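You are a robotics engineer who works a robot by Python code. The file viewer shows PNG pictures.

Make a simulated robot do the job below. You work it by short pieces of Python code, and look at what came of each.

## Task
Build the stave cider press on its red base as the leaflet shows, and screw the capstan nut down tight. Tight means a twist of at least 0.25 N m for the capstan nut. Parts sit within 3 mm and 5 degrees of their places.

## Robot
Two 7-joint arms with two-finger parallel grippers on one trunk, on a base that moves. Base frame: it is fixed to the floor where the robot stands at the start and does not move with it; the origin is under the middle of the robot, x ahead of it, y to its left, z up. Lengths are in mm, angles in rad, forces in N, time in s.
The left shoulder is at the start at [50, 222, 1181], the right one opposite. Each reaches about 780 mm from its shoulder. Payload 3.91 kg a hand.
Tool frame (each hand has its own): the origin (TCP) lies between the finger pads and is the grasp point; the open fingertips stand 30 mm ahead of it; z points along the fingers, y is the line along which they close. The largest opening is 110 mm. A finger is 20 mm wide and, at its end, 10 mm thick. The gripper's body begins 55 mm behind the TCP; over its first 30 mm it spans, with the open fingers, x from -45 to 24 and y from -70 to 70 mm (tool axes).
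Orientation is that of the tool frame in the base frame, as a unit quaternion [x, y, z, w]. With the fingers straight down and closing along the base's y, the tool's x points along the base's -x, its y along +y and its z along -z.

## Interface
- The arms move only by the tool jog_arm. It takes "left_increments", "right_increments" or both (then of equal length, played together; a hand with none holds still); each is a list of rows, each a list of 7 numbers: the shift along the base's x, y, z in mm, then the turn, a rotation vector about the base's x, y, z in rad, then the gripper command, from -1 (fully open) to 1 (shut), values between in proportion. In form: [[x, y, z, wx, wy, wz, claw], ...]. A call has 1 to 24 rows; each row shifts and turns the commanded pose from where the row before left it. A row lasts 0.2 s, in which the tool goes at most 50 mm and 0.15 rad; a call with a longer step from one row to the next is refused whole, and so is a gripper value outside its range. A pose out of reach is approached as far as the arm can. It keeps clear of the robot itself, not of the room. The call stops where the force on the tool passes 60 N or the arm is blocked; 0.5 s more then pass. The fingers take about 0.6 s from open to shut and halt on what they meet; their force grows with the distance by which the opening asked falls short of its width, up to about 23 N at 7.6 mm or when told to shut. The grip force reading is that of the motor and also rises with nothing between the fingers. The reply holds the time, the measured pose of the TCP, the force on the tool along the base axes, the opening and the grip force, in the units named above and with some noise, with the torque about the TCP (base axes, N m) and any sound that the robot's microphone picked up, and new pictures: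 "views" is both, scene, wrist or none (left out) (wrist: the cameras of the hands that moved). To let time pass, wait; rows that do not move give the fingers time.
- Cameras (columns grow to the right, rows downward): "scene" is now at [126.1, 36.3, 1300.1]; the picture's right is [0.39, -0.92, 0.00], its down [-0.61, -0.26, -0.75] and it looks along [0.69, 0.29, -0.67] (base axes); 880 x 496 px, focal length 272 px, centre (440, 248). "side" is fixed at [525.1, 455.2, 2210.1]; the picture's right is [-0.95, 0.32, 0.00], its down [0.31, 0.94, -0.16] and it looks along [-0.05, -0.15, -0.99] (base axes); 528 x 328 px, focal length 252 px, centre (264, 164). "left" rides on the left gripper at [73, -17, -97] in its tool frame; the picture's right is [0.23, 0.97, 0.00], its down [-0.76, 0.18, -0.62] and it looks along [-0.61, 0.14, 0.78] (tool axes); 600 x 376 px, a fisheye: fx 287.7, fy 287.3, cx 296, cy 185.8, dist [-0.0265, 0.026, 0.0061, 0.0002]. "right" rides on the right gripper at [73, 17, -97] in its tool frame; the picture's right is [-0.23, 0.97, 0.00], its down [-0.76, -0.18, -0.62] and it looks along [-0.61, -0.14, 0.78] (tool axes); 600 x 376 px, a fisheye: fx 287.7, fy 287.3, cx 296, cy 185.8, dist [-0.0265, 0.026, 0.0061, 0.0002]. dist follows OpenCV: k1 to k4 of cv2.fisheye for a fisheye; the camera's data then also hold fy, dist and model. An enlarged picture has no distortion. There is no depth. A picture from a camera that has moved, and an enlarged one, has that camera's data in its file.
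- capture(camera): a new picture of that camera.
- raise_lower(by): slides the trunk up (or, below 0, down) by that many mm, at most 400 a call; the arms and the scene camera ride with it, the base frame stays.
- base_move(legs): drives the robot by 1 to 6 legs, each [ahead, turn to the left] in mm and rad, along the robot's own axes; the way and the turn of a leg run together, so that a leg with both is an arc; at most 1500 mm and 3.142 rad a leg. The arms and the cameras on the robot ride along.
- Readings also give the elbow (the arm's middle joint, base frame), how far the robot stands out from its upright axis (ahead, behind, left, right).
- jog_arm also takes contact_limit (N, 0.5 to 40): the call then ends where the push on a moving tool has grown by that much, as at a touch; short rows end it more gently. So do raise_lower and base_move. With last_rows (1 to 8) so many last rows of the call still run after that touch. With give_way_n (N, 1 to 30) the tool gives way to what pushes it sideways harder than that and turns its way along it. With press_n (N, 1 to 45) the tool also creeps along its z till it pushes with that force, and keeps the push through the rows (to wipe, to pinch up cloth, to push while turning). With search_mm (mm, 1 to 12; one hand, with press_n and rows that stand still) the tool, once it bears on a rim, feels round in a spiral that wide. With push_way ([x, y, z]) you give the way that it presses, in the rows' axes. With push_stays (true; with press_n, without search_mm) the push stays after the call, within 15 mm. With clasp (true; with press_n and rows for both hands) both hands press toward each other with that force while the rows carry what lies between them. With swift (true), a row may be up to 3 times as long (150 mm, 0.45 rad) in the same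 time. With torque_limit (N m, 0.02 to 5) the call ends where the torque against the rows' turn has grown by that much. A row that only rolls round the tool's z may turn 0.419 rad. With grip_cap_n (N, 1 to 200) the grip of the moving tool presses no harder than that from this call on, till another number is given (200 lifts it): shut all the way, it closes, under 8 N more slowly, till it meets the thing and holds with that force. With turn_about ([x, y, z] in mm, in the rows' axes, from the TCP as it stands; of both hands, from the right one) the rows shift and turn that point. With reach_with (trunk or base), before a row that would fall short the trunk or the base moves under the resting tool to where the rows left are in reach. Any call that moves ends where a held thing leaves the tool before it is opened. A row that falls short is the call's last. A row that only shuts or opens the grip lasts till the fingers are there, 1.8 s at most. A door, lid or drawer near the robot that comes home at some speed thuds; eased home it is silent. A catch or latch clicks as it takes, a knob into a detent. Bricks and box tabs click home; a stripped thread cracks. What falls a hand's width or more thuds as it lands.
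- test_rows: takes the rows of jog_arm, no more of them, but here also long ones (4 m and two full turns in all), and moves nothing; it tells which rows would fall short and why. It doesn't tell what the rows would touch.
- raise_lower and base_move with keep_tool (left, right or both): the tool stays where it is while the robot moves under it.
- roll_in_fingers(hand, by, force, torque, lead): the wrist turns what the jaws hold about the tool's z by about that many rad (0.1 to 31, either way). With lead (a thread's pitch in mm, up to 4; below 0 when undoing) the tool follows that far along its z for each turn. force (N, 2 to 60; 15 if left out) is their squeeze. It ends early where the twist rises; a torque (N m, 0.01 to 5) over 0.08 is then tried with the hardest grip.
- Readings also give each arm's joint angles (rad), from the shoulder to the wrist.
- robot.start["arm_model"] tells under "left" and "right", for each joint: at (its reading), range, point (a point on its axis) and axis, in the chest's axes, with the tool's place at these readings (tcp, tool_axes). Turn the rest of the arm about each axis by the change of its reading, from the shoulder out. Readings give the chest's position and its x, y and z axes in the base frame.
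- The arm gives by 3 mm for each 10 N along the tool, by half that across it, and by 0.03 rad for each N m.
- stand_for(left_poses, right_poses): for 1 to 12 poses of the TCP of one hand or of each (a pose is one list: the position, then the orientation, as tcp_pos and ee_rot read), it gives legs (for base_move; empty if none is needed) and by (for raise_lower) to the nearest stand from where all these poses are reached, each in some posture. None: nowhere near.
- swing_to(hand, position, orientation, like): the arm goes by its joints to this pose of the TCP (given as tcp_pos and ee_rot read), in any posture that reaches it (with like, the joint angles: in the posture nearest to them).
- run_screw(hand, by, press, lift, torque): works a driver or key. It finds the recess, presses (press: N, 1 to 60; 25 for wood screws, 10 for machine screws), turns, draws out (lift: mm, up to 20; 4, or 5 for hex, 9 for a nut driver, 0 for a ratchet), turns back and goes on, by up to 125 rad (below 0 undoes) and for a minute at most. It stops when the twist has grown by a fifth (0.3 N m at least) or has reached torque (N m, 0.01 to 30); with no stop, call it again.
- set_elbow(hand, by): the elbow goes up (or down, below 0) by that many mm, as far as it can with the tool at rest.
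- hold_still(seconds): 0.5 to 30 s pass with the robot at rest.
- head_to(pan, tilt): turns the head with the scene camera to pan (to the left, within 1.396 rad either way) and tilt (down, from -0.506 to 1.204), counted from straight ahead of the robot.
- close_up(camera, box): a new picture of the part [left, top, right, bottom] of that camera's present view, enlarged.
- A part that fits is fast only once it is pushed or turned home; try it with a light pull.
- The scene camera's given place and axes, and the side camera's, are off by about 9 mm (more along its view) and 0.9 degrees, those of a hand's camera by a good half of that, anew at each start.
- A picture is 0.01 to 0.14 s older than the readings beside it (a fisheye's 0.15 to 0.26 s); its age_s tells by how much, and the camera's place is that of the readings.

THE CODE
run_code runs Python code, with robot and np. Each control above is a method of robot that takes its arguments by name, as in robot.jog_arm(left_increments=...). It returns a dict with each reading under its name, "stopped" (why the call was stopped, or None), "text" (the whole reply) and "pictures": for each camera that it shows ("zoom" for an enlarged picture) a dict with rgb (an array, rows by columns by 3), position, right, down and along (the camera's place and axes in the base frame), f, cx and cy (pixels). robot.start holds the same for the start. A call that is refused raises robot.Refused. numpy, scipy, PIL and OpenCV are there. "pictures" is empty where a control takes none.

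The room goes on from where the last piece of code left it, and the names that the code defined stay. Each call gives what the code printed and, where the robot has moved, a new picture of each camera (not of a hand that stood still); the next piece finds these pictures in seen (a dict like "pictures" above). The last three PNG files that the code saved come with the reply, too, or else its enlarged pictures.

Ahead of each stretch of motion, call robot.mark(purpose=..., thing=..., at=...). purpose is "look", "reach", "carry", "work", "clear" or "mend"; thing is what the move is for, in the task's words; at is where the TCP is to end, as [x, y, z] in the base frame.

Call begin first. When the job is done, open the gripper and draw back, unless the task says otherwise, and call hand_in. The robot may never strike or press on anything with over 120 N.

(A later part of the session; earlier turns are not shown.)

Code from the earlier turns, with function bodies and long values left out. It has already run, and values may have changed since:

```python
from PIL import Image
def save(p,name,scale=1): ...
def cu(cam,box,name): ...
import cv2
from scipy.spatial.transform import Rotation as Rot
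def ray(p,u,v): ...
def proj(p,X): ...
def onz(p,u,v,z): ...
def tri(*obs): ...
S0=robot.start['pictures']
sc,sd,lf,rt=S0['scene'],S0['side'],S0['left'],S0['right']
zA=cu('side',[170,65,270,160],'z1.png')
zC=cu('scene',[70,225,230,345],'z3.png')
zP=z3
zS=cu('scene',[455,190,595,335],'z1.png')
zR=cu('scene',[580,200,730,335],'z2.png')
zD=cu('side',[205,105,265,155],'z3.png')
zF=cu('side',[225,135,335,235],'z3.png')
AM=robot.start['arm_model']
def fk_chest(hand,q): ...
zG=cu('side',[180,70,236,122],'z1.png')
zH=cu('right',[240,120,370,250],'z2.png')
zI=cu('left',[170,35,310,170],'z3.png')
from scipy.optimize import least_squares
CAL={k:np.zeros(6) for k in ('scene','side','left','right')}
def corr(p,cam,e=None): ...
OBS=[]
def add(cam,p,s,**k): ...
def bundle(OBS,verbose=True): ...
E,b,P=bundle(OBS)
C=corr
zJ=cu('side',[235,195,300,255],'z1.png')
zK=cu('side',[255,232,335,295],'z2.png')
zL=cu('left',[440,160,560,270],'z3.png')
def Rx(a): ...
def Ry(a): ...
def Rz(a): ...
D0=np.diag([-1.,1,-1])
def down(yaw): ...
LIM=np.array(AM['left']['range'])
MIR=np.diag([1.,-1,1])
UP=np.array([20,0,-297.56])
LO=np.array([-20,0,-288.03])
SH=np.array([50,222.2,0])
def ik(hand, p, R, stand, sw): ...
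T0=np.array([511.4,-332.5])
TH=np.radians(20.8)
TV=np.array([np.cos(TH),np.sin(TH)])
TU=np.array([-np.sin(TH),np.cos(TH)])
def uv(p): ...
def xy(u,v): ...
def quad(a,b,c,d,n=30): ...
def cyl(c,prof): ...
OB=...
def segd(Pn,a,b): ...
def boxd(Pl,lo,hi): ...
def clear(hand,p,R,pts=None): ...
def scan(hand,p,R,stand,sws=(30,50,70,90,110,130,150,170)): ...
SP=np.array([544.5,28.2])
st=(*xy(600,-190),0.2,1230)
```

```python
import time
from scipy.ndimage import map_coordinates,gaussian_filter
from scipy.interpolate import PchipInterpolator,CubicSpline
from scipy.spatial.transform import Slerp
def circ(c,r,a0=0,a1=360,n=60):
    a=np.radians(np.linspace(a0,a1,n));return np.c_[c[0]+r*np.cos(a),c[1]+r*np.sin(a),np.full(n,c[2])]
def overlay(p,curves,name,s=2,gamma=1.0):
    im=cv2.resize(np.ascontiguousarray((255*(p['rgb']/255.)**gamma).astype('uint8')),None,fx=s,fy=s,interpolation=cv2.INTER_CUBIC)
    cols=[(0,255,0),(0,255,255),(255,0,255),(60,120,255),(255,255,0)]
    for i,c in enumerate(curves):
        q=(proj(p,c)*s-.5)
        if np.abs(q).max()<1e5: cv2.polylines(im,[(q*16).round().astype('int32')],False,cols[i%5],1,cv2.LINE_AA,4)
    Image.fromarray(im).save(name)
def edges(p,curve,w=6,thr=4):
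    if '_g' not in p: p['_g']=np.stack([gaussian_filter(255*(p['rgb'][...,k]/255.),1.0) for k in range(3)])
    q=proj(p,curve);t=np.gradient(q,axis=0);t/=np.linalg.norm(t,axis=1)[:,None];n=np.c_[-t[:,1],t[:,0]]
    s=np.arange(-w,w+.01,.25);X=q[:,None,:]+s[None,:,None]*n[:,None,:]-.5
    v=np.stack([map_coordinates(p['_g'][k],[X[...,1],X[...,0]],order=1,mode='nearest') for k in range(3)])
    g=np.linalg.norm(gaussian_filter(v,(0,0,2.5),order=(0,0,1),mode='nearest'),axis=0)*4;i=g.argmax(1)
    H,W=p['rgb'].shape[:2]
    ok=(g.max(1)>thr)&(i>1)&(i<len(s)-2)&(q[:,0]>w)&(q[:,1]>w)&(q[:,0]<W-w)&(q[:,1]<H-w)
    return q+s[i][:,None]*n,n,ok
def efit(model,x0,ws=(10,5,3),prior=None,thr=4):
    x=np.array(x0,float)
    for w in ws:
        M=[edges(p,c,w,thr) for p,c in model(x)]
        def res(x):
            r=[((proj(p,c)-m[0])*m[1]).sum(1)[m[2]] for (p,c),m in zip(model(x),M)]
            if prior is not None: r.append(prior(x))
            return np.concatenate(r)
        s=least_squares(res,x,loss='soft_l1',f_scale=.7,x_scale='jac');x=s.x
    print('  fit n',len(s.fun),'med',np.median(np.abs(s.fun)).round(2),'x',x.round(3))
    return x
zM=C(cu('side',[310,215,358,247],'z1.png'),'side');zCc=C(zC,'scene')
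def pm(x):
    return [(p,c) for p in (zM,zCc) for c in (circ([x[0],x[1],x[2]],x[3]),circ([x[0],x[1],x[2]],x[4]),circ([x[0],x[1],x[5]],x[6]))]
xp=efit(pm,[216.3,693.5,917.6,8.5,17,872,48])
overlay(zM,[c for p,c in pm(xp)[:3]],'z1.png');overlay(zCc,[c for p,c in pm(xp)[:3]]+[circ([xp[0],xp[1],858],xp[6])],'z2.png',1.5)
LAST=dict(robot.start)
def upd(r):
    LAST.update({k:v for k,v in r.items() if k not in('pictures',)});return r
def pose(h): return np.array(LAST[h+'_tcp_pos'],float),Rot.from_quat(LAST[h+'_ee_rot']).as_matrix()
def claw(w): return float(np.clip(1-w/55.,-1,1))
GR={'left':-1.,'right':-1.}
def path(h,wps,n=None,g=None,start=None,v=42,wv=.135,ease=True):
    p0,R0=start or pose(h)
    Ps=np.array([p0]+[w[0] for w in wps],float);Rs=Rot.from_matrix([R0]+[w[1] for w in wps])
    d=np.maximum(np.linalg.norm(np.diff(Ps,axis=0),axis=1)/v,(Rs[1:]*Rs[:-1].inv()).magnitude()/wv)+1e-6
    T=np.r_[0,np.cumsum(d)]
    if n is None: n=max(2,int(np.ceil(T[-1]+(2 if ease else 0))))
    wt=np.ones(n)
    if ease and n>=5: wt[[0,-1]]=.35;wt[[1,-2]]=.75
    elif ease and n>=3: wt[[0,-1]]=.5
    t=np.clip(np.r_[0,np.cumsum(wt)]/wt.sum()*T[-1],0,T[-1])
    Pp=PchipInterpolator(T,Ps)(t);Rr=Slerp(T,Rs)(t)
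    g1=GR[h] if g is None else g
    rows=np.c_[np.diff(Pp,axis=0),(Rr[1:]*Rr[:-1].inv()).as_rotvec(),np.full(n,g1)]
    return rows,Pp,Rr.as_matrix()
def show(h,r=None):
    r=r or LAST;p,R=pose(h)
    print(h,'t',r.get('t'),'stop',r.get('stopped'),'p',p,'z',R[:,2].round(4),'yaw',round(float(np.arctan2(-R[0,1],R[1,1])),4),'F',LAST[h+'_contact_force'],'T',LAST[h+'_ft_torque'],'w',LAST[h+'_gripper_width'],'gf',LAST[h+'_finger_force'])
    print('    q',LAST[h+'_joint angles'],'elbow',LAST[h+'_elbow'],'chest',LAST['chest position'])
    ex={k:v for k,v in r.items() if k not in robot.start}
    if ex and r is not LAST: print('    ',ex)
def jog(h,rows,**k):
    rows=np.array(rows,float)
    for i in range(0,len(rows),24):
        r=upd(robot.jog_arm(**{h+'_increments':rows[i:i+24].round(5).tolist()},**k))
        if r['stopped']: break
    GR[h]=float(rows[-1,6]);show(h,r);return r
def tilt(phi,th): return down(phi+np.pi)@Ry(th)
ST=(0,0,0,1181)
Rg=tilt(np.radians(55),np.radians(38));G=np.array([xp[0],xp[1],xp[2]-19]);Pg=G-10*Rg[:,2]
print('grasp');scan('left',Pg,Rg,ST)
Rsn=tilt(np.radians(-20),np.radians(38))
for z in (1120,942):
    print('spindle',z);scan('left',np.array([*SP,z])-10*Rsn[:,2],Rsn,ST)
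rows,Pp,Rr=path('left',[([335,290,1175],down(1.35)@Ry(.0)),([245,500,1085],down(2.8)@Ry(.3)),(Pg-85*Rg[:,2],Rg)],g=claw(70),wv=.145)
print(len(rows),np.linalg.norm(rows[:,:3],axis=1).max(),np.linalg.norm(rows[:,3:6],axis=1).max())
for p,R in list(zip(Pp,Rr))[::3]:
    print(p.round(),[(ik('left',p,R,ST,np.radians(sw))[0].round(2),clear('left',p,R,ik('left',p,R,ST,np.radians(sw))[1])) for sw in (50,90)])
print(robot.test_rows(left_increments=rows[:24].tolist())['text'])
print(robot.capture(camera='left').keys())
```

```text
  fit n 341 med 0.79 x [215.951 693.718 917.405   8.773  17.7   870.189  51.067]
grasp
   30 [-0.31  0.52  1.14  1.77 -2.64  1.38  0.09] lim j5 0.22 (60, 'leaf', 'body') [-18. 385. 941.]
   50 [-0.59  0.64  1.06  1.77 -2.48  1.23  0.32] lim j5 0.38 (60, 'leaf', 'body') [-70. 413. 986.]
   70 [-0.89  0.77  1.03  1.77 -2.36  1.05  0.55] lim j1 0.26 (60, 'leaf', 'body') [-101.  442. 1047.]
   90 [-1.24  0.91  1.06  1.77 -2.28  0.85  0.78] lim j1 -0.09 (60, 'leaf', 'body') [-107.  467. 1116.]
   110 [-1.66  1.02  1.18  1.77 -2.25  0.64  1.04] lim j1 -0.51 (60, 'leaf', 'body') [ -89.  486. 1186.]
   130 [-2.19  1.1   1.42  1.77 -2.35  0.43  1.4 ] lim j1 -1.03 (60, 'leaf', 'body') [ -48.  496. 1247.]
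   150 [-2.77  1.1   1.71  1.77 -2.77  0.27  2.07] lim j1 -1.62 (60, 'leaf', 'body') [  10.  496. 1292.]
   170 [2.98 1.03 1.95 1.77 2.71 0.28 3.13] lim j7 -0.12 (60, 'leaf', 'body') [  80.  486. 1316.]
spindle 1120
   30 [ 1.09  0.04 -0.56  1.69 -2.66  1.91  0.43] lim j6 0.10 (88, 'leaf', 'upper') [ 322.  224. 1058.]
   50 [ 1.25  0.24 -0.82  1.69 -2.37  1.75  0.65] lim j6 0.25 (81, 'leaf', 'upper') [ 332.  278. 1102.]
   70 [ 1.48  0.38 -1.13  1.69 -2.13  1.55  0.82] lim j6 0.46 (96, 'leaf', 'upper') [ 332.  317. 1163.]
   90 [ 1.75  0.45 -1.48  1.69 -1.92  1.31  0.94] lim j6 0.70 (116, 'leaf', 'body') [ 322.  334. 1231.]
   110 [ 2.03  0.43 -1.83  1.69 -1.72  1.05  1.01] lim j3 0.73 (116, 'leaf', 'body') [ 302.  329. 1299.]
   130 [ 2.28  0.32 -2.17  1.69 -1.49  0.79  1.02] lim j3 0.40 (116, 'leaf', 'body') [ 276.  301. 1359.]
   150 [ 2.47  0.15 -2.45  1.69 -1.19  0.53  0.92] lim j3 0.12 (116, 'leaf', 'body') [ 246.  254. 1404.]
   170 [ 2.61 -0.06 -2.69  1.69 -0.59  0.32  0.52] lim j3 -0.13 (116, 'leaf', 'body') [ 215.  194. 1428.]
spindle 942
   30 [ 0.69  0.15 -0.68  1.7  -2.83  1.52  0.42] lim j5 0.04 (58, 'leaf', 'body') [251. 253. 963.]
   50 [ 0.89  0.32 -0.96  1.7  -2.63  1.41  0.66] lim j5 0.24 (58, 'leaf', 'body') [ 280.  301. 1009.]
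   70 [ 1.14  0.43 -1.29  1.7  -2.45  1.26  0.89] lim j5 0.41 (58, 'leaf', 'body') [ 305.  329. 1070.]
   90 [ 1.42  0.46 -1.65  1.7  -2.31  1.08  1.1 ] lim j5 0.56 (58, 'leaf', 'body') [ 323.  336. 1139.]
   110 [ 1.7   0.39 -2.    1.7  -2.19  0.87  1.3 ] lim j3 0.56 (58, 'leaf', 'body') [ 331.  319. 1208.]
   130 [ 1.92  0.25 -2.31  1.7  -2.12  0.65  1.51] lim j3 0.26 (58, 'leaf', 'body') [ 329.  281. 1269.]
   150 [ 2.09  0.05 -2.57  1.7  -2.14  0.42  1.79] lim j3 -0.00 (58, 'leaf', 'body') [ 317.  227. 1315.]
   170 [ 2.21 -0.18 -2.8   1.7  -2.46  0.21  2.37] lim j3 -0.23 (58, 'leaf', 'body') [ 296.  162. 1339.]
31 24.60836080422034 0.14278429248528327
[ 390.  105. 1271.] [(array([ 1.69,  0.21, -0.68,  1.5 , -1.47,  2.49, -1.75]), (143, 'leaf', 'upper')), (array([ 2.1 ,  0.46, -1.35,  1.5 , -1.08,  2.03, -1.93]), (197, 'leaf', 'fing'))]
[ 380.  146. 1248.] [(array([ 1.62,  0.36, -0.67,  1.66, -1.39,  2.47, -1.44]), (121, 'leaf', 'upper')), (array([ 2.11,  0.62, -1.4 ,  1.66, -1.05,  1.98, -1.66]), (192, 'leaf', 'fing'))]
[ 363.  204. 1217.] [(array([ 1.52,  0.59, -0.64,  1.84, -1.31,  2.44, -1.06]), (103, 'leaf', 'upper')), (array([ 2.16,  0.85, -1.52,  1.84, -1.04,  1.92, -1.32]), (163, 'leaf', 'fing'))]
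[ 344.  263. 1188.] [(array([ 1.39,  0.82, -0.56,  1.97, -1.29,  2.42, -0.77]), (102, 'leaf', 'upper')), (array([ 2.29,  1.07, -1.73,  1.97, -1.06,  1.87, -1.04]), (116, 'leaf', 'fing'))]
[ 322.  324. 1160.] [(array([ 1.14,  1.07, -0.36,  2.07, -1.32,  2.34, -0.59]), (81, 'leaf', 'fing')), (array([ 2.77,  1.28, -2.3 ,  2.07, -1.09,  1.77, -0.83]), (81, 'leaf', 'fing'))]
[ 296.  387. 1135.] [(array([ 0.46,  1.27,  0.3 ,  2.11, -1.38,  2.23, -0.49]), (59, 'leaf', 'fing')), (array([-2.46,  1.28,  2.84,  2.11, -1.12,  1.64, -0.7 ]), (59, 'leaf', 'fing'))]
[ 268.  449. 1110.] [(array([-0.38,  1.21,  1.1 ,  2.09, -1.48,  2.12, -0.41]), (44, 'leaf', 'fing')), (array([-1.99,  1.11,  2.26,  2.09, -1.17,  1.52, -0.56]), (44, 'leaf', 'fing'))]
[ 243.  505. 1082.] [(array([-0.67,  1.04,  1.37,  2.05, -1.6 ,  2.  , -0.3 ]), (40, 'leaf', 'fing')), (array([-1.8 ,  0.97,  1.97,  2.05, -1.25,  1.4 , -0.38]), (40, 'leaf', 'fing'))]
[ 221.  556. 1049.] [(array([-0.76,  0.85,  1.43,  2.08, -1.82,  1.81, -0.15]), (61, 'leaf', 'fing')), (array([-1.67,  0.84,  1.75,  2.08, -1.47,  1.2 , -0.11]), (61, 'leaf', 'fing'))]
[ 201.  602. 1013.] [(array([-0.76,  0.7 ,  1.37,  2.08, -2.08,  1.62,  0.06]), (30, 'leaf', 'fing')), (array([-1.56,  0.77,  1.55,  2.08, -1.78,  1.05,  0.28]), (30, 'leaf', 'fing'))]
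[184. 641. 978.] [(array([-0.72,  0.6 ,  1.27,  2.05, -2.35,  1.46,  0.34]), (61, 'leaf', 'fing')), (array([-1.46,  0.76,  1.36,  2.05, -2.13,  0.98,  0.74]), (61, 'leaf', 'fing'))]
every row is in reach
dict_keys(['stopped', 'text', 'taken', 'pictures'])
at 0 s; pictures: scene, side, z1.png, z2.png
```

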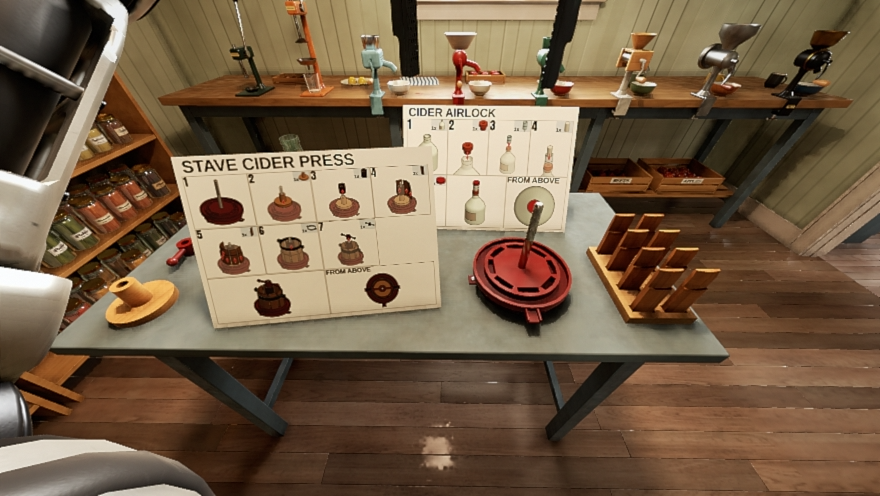

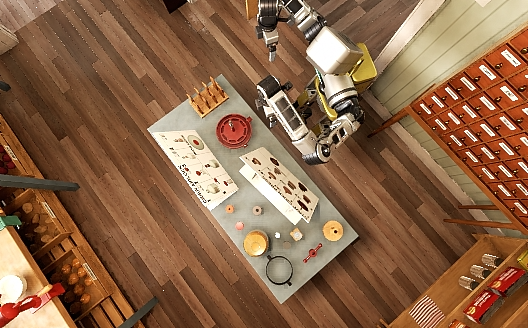

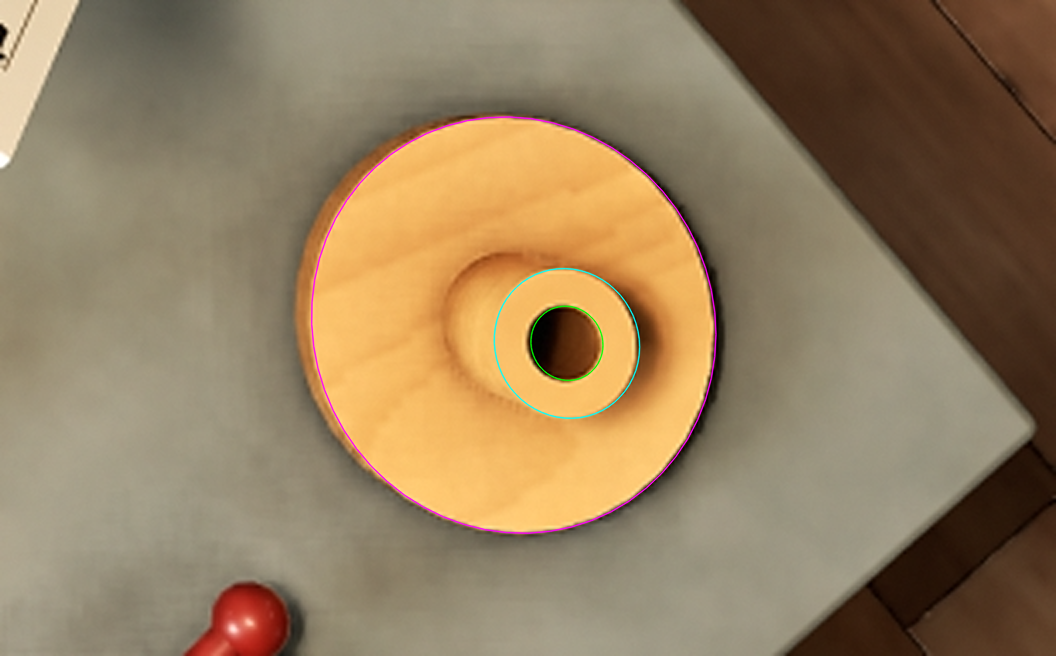

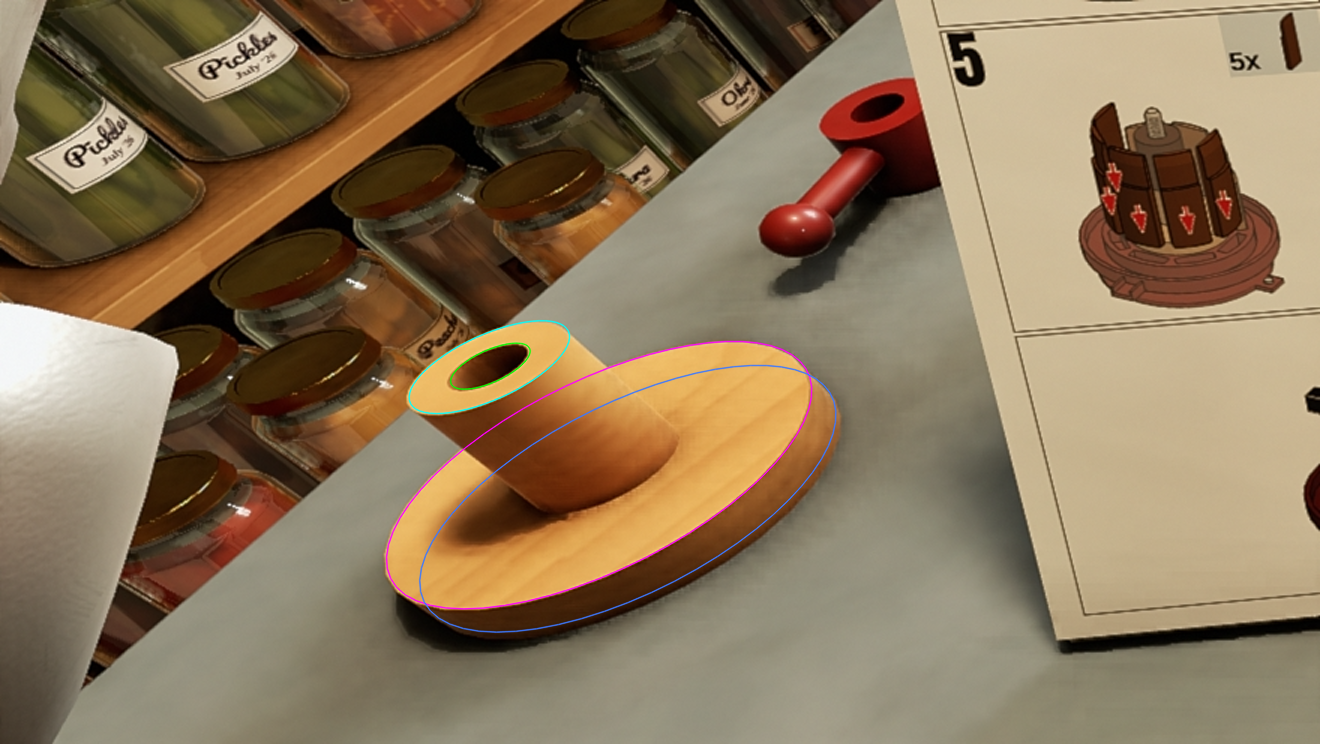

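```python
def lean(yaw,dirn,th): return Rz(dirn)@Ry(-th)@Rz(-dirn)@down(yaw)
rad=np.radians
Rg=tilt(rad(40),rad(38));G=np.array([xp[0],xp[1],xp[2]-19]);Pg=G-10*Rg[:,2]
assert np.allclose(Rg,lean(rad(220),rad(40),rad(38)))
pre=Pg-85*Rg[:,2]
wps=[([350,270,1185],lean(1.25,.2,.3)),([240,480,1100],lean(2.6,.7,.55)),(pre,Rg)]
rows,Pp,Rr=path('left',wps,g=claw(70),wv=.145)
print(len(rows),np.linalg.norm(rows[:,:3],axis=1).max(),np.linalg.norm(rows[:,3:6],axis=1).max())
def audit(h,Pp,Rr,st,sws=(50,70),step=3):
    for i in sorted(set(list(range(0,len(Pp),step))+[len(Pp)-1])):
        p,R=Pp[i],Rr[i];o=[]
        for sw in sws:
            r=ik(h,p,R,st,rad(sw));o.append('far' if r is None else '%s %s'%(r[0].round(2),clear(h,p,R,r[1])))
        print(i,p.round(),*o)
audit('left',Pp,Rr,ST)
def test(h,wps,start=None):
    rows,_,_=path(h,wps,n=24,ease=False);print('test:',robot.test_rows(**{h+'_increments':rows.tolist()})['text'])
test('left',wps+[(Pg,Rg)])
```

```text
29 28.133652984940916 0.14221761733242116
0 [ 390.  105. 1271.] [ 1.69  0.21 -0.68  1.5  -1.47  2.49 -1.75] (143, 'leaf', 'upper') [ 1.87  0.37 -0.99  1.5  -1.27  2.25 -1.82] (171, 'leaf', 'upper')
3 [ 386.  141. 1250.] [ 1.62  0.36 -0.67  1.68 -1.46  2.44 -1.49] (121, 'leaf', 'upper') [ 1.83  0.53 -1.    1.68 -1.28  2.18 -1.56] (155, 'leaf', 'upper')
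6 [ 373.  195. 1222.] [ 1.52  0.58 -0.62  1.92 -1.47  2.39 -1.15] (103, 'leaf', 'upper') [ 1.78  0.77 -0.99  1.92 -1.31  2.11 -1.21] (144, 'leaf', 'upper')
9 [ 356.  252. 1193.] [ 1.39  0.81 -0.53  2.12 -1.51  2.36 -0.86] (101, 'leaf', 'upper') [ 1.72  1.03 -0.98  2.12 -1.37  2.05 -0.91] (122, 'leaf', 'fing')
12 [ 331.  314. 1167.] [ 1.12  1.06 -0.29  2.29 -1.58  2.29 -0.66] (91, 'leaf', 'fing') [ 1.61  1.33 -0.9   2.29 -1.45  1.97 -0.68] (91, 'leaf', 'fing')
15 [ 293.  382. 1142.] [ 0.32  1.26  0.49  2.41 -1.67  2.18 -0.54] (80, 'leaf', 'fing') [-1.1   1.44  1.75  2.41 -1.55  1.85 -0.52] (80, 'leaf', 'fing')
18 [ 254.  451. 1114.] [-0.53  1.1   1.29  2.45 -1.83  2.05 -0.47] (72, 'leaf', 'fing') [-1.27  1.11  1.83  2.45 -1.7   1.73 -0.4 ] (72, 'leaf', 'fing')
21 [ 225.  515. 1080.] [-0.75  0.86  1.44  2.38 -1.98  1.86 -0.38] (74, 'leaf', 'fing') [-1.24  0.86  1.68  2.38 -1.85  1.55 -0.27] (74, 'leaf', 'fing')
24 [ 200.  576. 1039.] [-0.79  0.68  1.43  2.23 -2.07  1.64 -0.25] (61, 'leaf', 'fing') [-1.19  0.71  1.53  2.23 -1.93  1.35 -0.12] (61, 'leaf', 'fing')
27 [178. 635. 992.] [-0.77  0.59  1.38  2.02 -2.13  1.44 -0.07] (59, 'leaf', 'fing') [-1.13  0.64  1.39  2.02 -1.99  1.17  0.08] (59, 'leaf', 'fing')
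29 [171. 656. 973.] [-0.76  0.58  1.36  1.94 -2.14  1.37  0.01] (78, 'leaf', 'fing') [-1.1   0.64  1.35  1.94 -2.    1.11  0.16] (78, 'leaf', 'fing')
test: every row is in reach
at 0 s; pictures: scene, side
```

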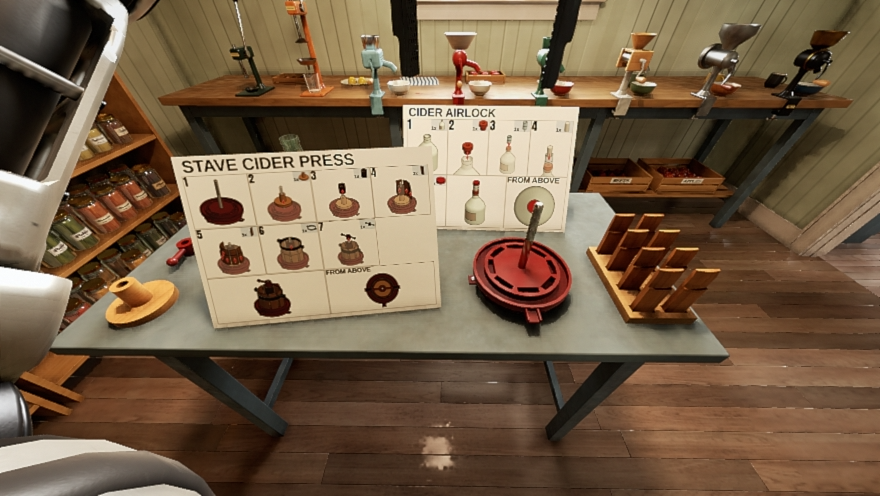

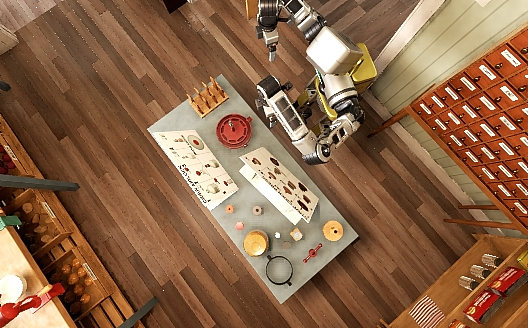

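```python
PIC={}
def shot(cam,name=None):
    p=robot.capture(camera=cam)['pictures'][cam];p['cam']=cam
    if name: PIC[name]=p
    return p
def zoom(cam,pts,name,m=8):
    f=shot(cam);q=proj(C(f,cam),pts);H,W=f['rgb'].shape[:2]
    box=[max(0,q[:,0].min()-m),max(0,q[:,1].min()-m),min(W,q[:,0].max()+m),min(H,q[:,1].max()+m)]
    p=robot.close_up(camera=cam,box=[int(round(x)) for x in box])['pictures']['zoom'];p['cam']=cam;p['rd']=dict(LAST);PIC[name]=p
    return p
zoom('right',np.r_[circ([*SP,901],75),[[*SP,1052]]],'R0_base');zoom('left',np.r_[circ([xp[0],xp[1],860],52),circ([xp[0],xp[1],918],18)],'L0_plate')
for n,p,c in (('L0_base',zI,'left'),('R0_rack',zH,'right'),('S0_base',zS,'scene'),('S0_rack',zR,'scene'),('S0_plate',zC,'scene'),('T_base',zD,'side'),('T_rack',zG,'side')): p['cam']=c;PIC[n]=p
zoom('side',circ([xp[0],xp[1],880],60),'T_plate')
robot.mark(purpose='reach',thing='press plate',at=Pg.round(1).tolist())
r=jog('left',rows)
print(pre,Rot.from_matrix(Rg@pose('left')[1].T).as_rotvec())
p=zoom('left',np.r_[circ([xp[0],xp[1],860],54),circ([xp[0],xp[1],918],20)],'L1_plate')
overlay(C(p,'left'),[c for _,c in pm(xp)[:3]],'z1.png',1.5)
for h in ('left','right'):
    for rd,f in ((robot.start,S0[h]),(LAST,shot(h))):
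        R=Rot.from_quat(rd[h+'_ee_rot']).as_matrix();print(h,f['position'],R.T@(f['position']-rd[h+'_tcp_pos']),(R.T@np.array([f['right'],f['down'],f['along']]).T).T.round(4).tolist())
```

```text
left t 6.7 stop None p [171.5 655.3 973.5] z [ 0.469  0.397 -0.789] yaw -2.4397 F [-0.6, 0.7, -0.3] T [0.0, 0.0, 0.0] w 70.1 gf 0.0
    q [2.238, 2.536, -1.796, 1.943, -2.086, 1.257, 0.089] elbow [-131.2, 405.5, 1031.9] chest [-0.7, 0.3, 1181.3]
     {"left joints allow a turn about the tool's z of": [3.316, -2.967]}
[171.146 656.123 973.266] [ 0.    -0.001 -0.004]
left [ 318.1   88.3 1367.3] [ 72.1 -17.1 -96.7] [[0.2286, 0.9735, 0.0023], [-0.7611, 0.1802, -0.6231], [-0.6069, 0.1407, 0.7822]]
left [ 159.8  666.8 1094.1] [ 72.929 -16.416 -96.049] [[0.2274, 0.9738, -0.0005], [-0.7617, 0.1777, -0.6231], [-0.6068, 0.142, 0.7821]]
right [ 235.  -130.4 1402.2] [ 73.832  15.96  -96.232] [[-0.2249, 0.9744, -0.0021], [-0.7616, -0.1771, -0.6233], [-0.6078, -0.1385, 0.782]]
right [ 235.  -130.4 1402.3] [ 73.832  15.96  -96.232] [[-0.2249, 0.9744, -0.0021], [-0.7617, -0.1771, -0.6233], [-0.6077, -0.1385, 0.782]]
at 7 s; pictures: scene, left, side, z1.png
```

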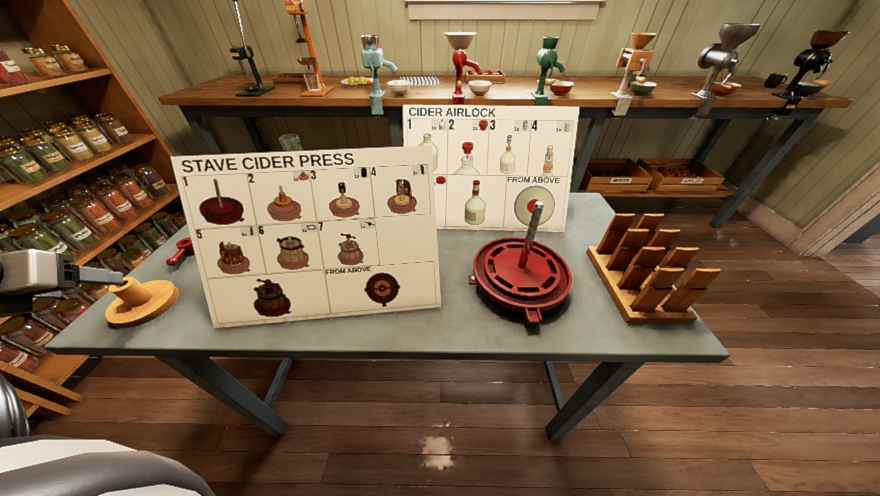

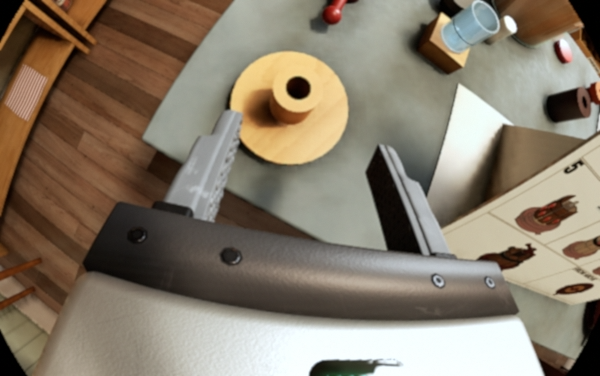

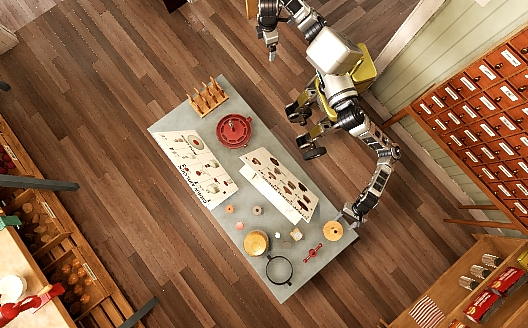

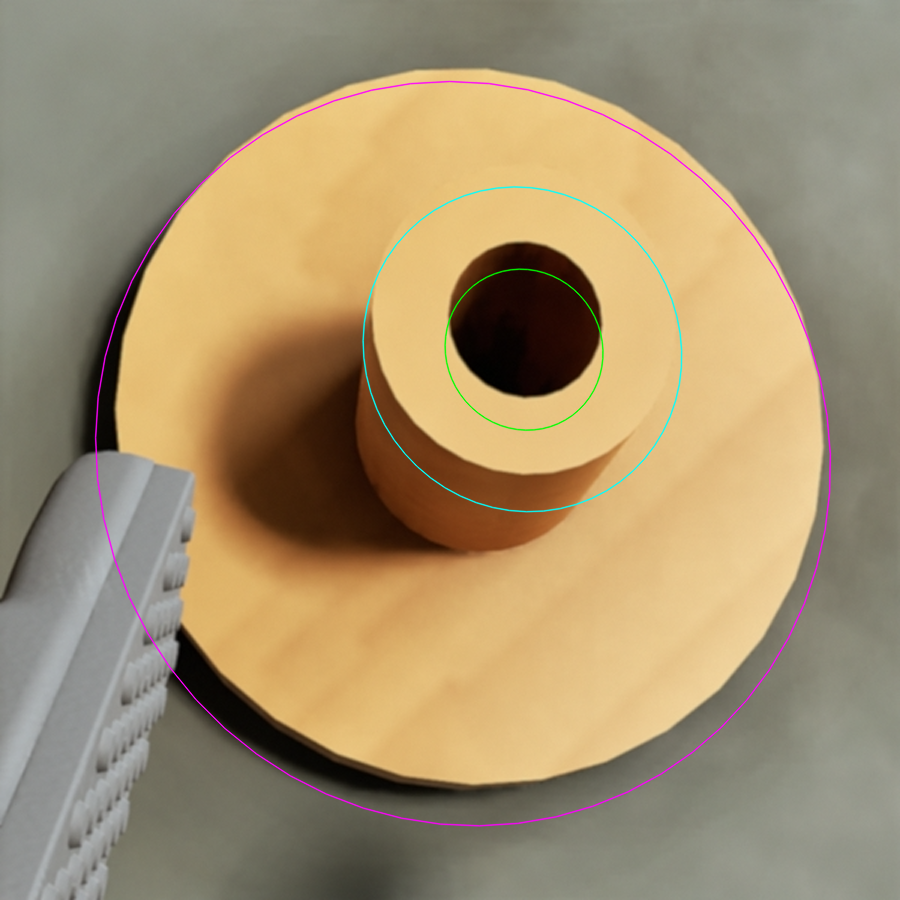

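```python
def zb(cam,box,name,fn=None,s=2,gamma=1.):
    p=robot.close_up(camera=cam,box=box)['pictures']['zoom'];p['cam']=cam;p['rd']=dict(LAST);PIC[name]=p
    if fn: overlay(p,[],fn,s,gamma)
    return p
zb('left',[185,100,265,180],'L1_fa','z1.png',1.5)
zb('left',[350,135,430,215],'L1_fb','z2.png',1.5,.6)
zb('left',[415,0,600,135],'L1_far','z3.png',2,.8)
```

```text
at 7 s; pictures: z1.png, z2.png, z3.png
```

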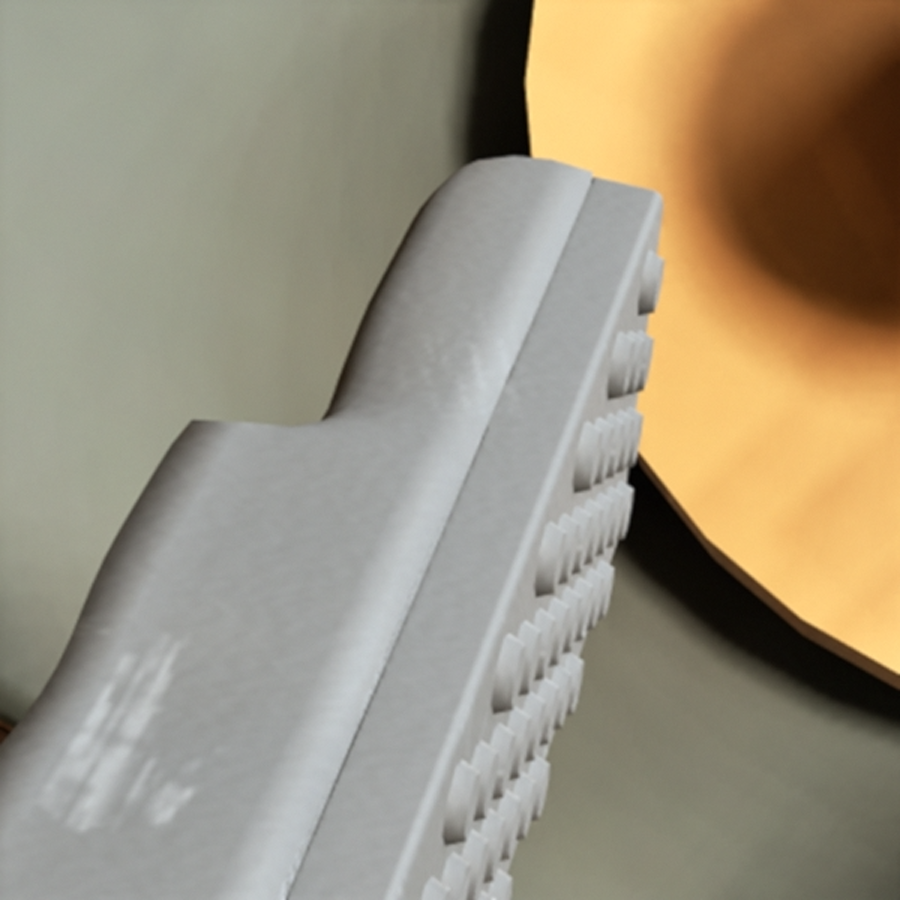

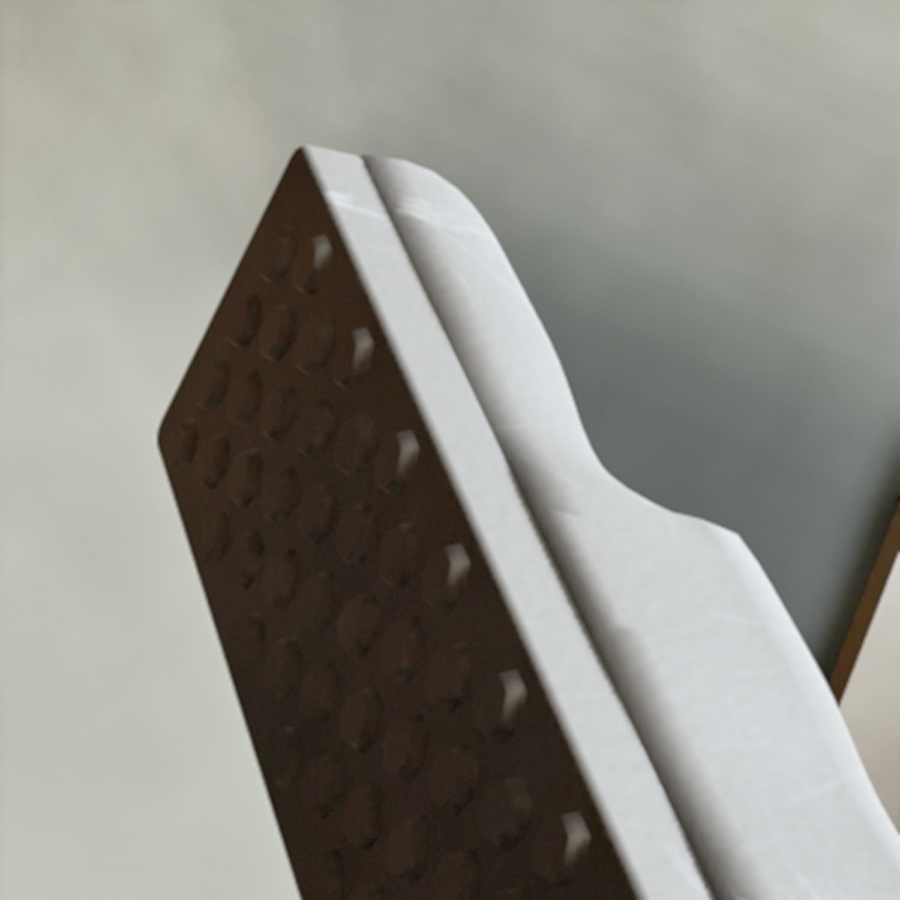

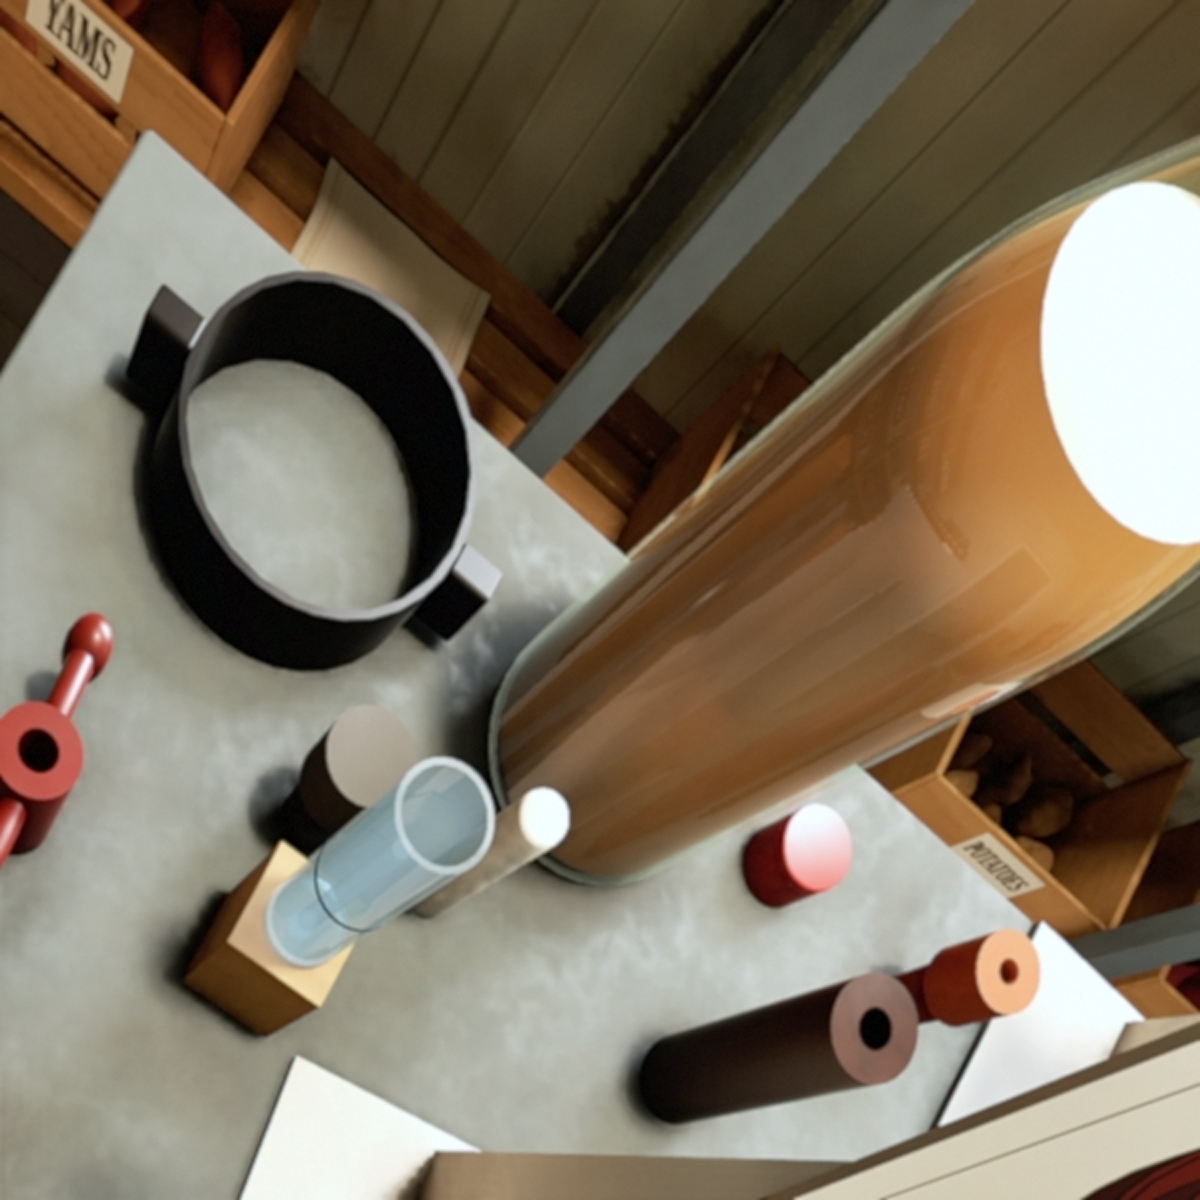

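```python
a_=np.radians(13.12);t_=np.arccos(.782)
def mount(h):
    s=1 if h=='left' else -1
    rg=np.array([s*np.sin(a_),np.cos(a_),0]);al=np.array([-np.cos(a_)*np.sin(t_),s*np.sin(a_)*np.sin(t_),np.cos(t_)])
    return np.array([73.0,-s*17.0,-96.6]),np.c_[rg,np.cross(al,rg),al]
def tool_of(p,h=None):
    h=h or p['cam'];m,Rm=mount(h);M=np.array([p['right'],p['down'],p['along']],float).T;U,_,Vt=np.linalg.svd(M);R=U@Vt@Rm.T
    return np.array(p['position'])-R@m,R
add('left',PIC['L1_far'],2,blk=(875,1028),bung=(1009,971),cap=(817,847),wht=(545,818),nut=(38,750),ball2=(89,647),lug2a=(164,285),lug1a=(502,573),lug1b=(488,599),foot=(297,1055),tFL=(149,128))
add('side',zJ,2,blk=(414,169),bung=(114,152),cap=(223,339),wht=(641,445),foot=(828,330))
add('side',zK,2,nut=(718,223),ball2=(634,300),lug2a=(476,567),lug1a=(236,261),lug1b=(259,243))
add('left',zL,1.5,tFL=(628,359));add('side',sd,2,tFL=(562,608))
add('left',PIC['L1_plate'],1.5,ptop=(526,319));add('scene',zC,1.5,ptop=(490,366));add('side',PIC['T_plate'],1,ptop=proj(C(PIC['T_plate'],'side'),xp[:3])[0])
FOB=[]  # cam,pic,feature,side,width,u,v
def addf(cam,p,s,w,side,**k):
    for n,(u,v) in k.items(): FOB.append((cam,p,n,side,w,u/s,v/s))
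addf('left',PIC['L1_fa'],1.5,70.1,-1,a=(661,193),j=(593,177))
addf('left',PIC['L1_fb'],1.5,70.1,1,a=(302,144),j=(362,155),b=(155,437))
addf('left',zI,2,110.1,-1,a=(387,695),b=(380,948),j=(330,681))
def bundle(OBS,FOB):
    names=sorted({o[2] for o in OBS if not(o[2][0]=='o' or o[2]=='top')})
    X0=[tri(*[(C(o[1],o[0]),o[3],o[4]) for o in OBS if o[2]==n])[0] for n in names]
    cams=list(CAL)
    def un(x):
        E={c:x[6*i:6*i+6] for i,c in enumerate(cams)};b=x[24:30];f=x[30:35];P=dict(zip(names,x[35:].reshape(-1,3)))
        for k in range(8):
            a=b[3]-(k+.5)*np.pi/4;P['o%d'%k]=np.array([b[0]+b[4]*np.cos(a),b[1]+b[4]*np.sin(a),b[2]])
        P['top']=np.array([b[0],b[1],b[5]])
        return E,b,f,P
    def res(x):
        E,b,f,P=un(x);r=[];cache={}
        def cp(p,c):
            if id(p) not in cache: cache[id(p)]=corr(p,c,E[c])
            return cache[id(p)]
        for c,p,n,u,v in OBS:
            sg=np.hypot(.9,.15*p['f']/np.linalg.norm(P[n]-p['position']))
            r+=list((proj(cp(p,c),P[n])[0]-[u,v])/sg)
        for c,p,n,sd_,w,u,v in FOB:
            t,R=tool_of(p,c);X=dict(a=[f[0]+f[4],sd_*(w/2+f[1]),f[2]],b=[-f[0]+f[4],sd_*(w/2+f[1]),f[2]],j=[f[0]+f[4],sd_*(w/2+f[3]),f[2]])[n]
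            r+=list((proj(cp(p,c),t+R@X)[0]-[u,v])/(.25*p['f']/140))
        for c in cams:
            s=1 if c in('scene','side') else .55
            r+=list(E[c][:3]/(np.array([4.5,4.5,7])*s))+list(E[c][3:]/(.009*s))
        r+=[(f[0]-10)/1,(f[1]-.5)/1,(f[2]-30)/1,(f[3]-4)/3,f[4]/.5]
        zs=[P[n][2] for n in P if n[0]=='s' and len(n)==4];r+=list((np.array(zs)-np.mean(zs))/.5)
        return np.array(r)
    x0=np.r_[np.concatenate([CAL[c] for c in cams]),545,28,901,3.5,58,1050,10,.5,30,4,0,np.ravel(X0)]
    s=least_squares(res,x0,x_scale='jac',loss='soft_l1',f_scale=2,max_nfev=30);E,b,f,P=un(s.x)
    print('rms',np.sqrt(np.mean(s.fun**2)))
    sdv=np.sqrt(np.diag(np.linalg.inv(s.jac.T@s.jac)))
    for i,c in enumerate(cams): print(c,E[c][:3].round(1),(E[c][3:]*1000).round(1),'+-',sdv[6*i:6*i+3].round(1),(1000*sdv[6*i+3:6*i+6]).round(1))
    print('base',b,'+-',sdv[24:30],'finger',f)
    e=np.linalg.norm(s.fun[:2*(len(OBS)+len(FOB))].reshape(-1,2),axis=1)
    print('worst',[((OBS+FOB)[i][0],(OBS+FOB)[i][2],round(e[i],1)) for i in np.argsort(-e)[:6]])
    return E,b,P
t0=time.time();E,b,P=bundle(OBS,FOB);print(time.time()-t0)
for n in P:
    if n[0] not in 'so' or n in('s00L','s31R'): print(n,P[n].round(1))
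```

```text
rms 0.9790327819454571
scene [6.6 8.3 7.8] [-9.3 12.9 16.1] +- [1.8 1.8 1.9] [2.8 2.2 2. ]
side [  9.4   0.6 -26.1] [-2.6 -7.6 -7.2] +- [4.7 3.3 2.3] [2.3 3.4 2.1]
left [-6.4  2.3 -1.4] [ 1.8 -0.6 -8.9] +- [0.4 0.8 1.5] [2.1 2.3 2.1]
right [-10.1   3.1  16. ] [  5.  -10.6  -4.1] +- [2.5 2.  2.7] [3.2 3.9 2.6]
base [ 560.516   19.171  875.975    3.501   60.58  1030.838] +- [1.735 0.919 2.618 0.003 0.268 2.298] finger [ 9.624  0.647 29.59   4.124 -0.283]
worst [('side', 'ptop', np.float64(6.0)), ('scene', 'o6', np.float64(4.8)), ('side', 'tFL', np.float64(2.4)), ('left', 'tFL', np.float64(2.2)), ('side', 'lug1a', np.float64(2.1)), ('side', 'bung', np.float64(2.0))]
12.783325433731079
ball2 [410.8 801.7 854.8]
blk [570.1 478.9 896.7]
bung [708.2 427.  871.5]
cap [685.6 529.  852.1]
foot [401.  615.4 840.5]
lug1a [594.8 724.5 857.7]
lug1b [581.1 719.4 858.1]
lug2a [526.9 896.6 855.2]
nut [359.3 777.4 863.5]
ptop [216.4 701.5 901.2]
rkFL [ 715.5 -121.1  848.4]
rkFLb [ 716.6 -121.6  827.9]
rkNL [ 530.9 -192.4  846.8]
rkNLb [ 530.4 -193.2  828.1]
rkNR [ 577.4 -311.2  844.4]
s00L [ 561.  -195.7  951.9]
s31R [ 744.8 -232.9  952.2]
tFL [607.2 980.1 826.6]
wht [506.6 634.  883.5]
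top [ 560.5   19.2 1030.8]
at 7 s; pictures: none, as the robot has not moved
```

```python
overlay(PIC['L0_plate'],[],'z1.png',1.5)
zb('left',[420,130,600,310],'L1_leaf','z2.png',2)
zb('scene',[160,200,330,335],'S1_leaf','z3.png',1.5)
for n in ('L0_plate','L1_far','L1_plate','T_plate'): print({k:v for k,v in PIC[n].items() if k not in('rgb','rd','_g')})
print([o[2:] for o in OBS if o[2]=='ptop'])
```

```text
{'position': array([ 318.1,   88.3, 1367.3]), 'right': array([-0.229,  0.974, -0.002]), 'down': array([0.761, 0.18 , 0.623]), 'along': array([ 0.607,  0.141, -0.782]), 'f': 355.4, 'cx': -162.3, 'cy': 761.9, 'age_s': 0.197, 'cam': 'left'}
{'position': array([ 159.8,  666.8, 1094.1]), 'right': array([ 0.766, -0.628,  0.14 ]), 'down': array([-0.636, -0.771,  0.023]), 'along': array([ 0.093, -0.107, -0.99 ]), 'f': 307.1, 'cx': -58.8, 'cy': 658.4, 'age_s': 0.212, 'cam': 'left'}
{'position': array([ 159.8,  666.8, 1094.1]), 'right': array([ 0.766, -0.628,  0.14 ]), 'down': array([-0.636, -0.771,  0.023]), 'along': array([ 0.093, -0.107, -0.99 ]), 'f': 1102.6, 'cx': 340.2, 'cy': 605.0, 'age_s': 0.212, 'cam': 'left'}
{'position': array([ 525.1,  455.2, 2210.1]), 'right': array([-0.949,  0.316,  0.   ]), 'down': array([ 0.311,  0.936, -0.162]), 'along': array([-0.051, -0.153, -0.987]), 'f': 2065.8, 'cx': -305.9, 'cy': -385.4, 'age_s': 0.094, 'cam': 'side'}
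[('ptop', 350.6666666666667, 212.66666666666666), ('ptop', 326.6666666666667, 244.0), ('ptop', np.float64(283.6640532816822), np.float64(170.1382061273688))]
at 7 s; pictures: z1.png, z2.png, z3.png
```

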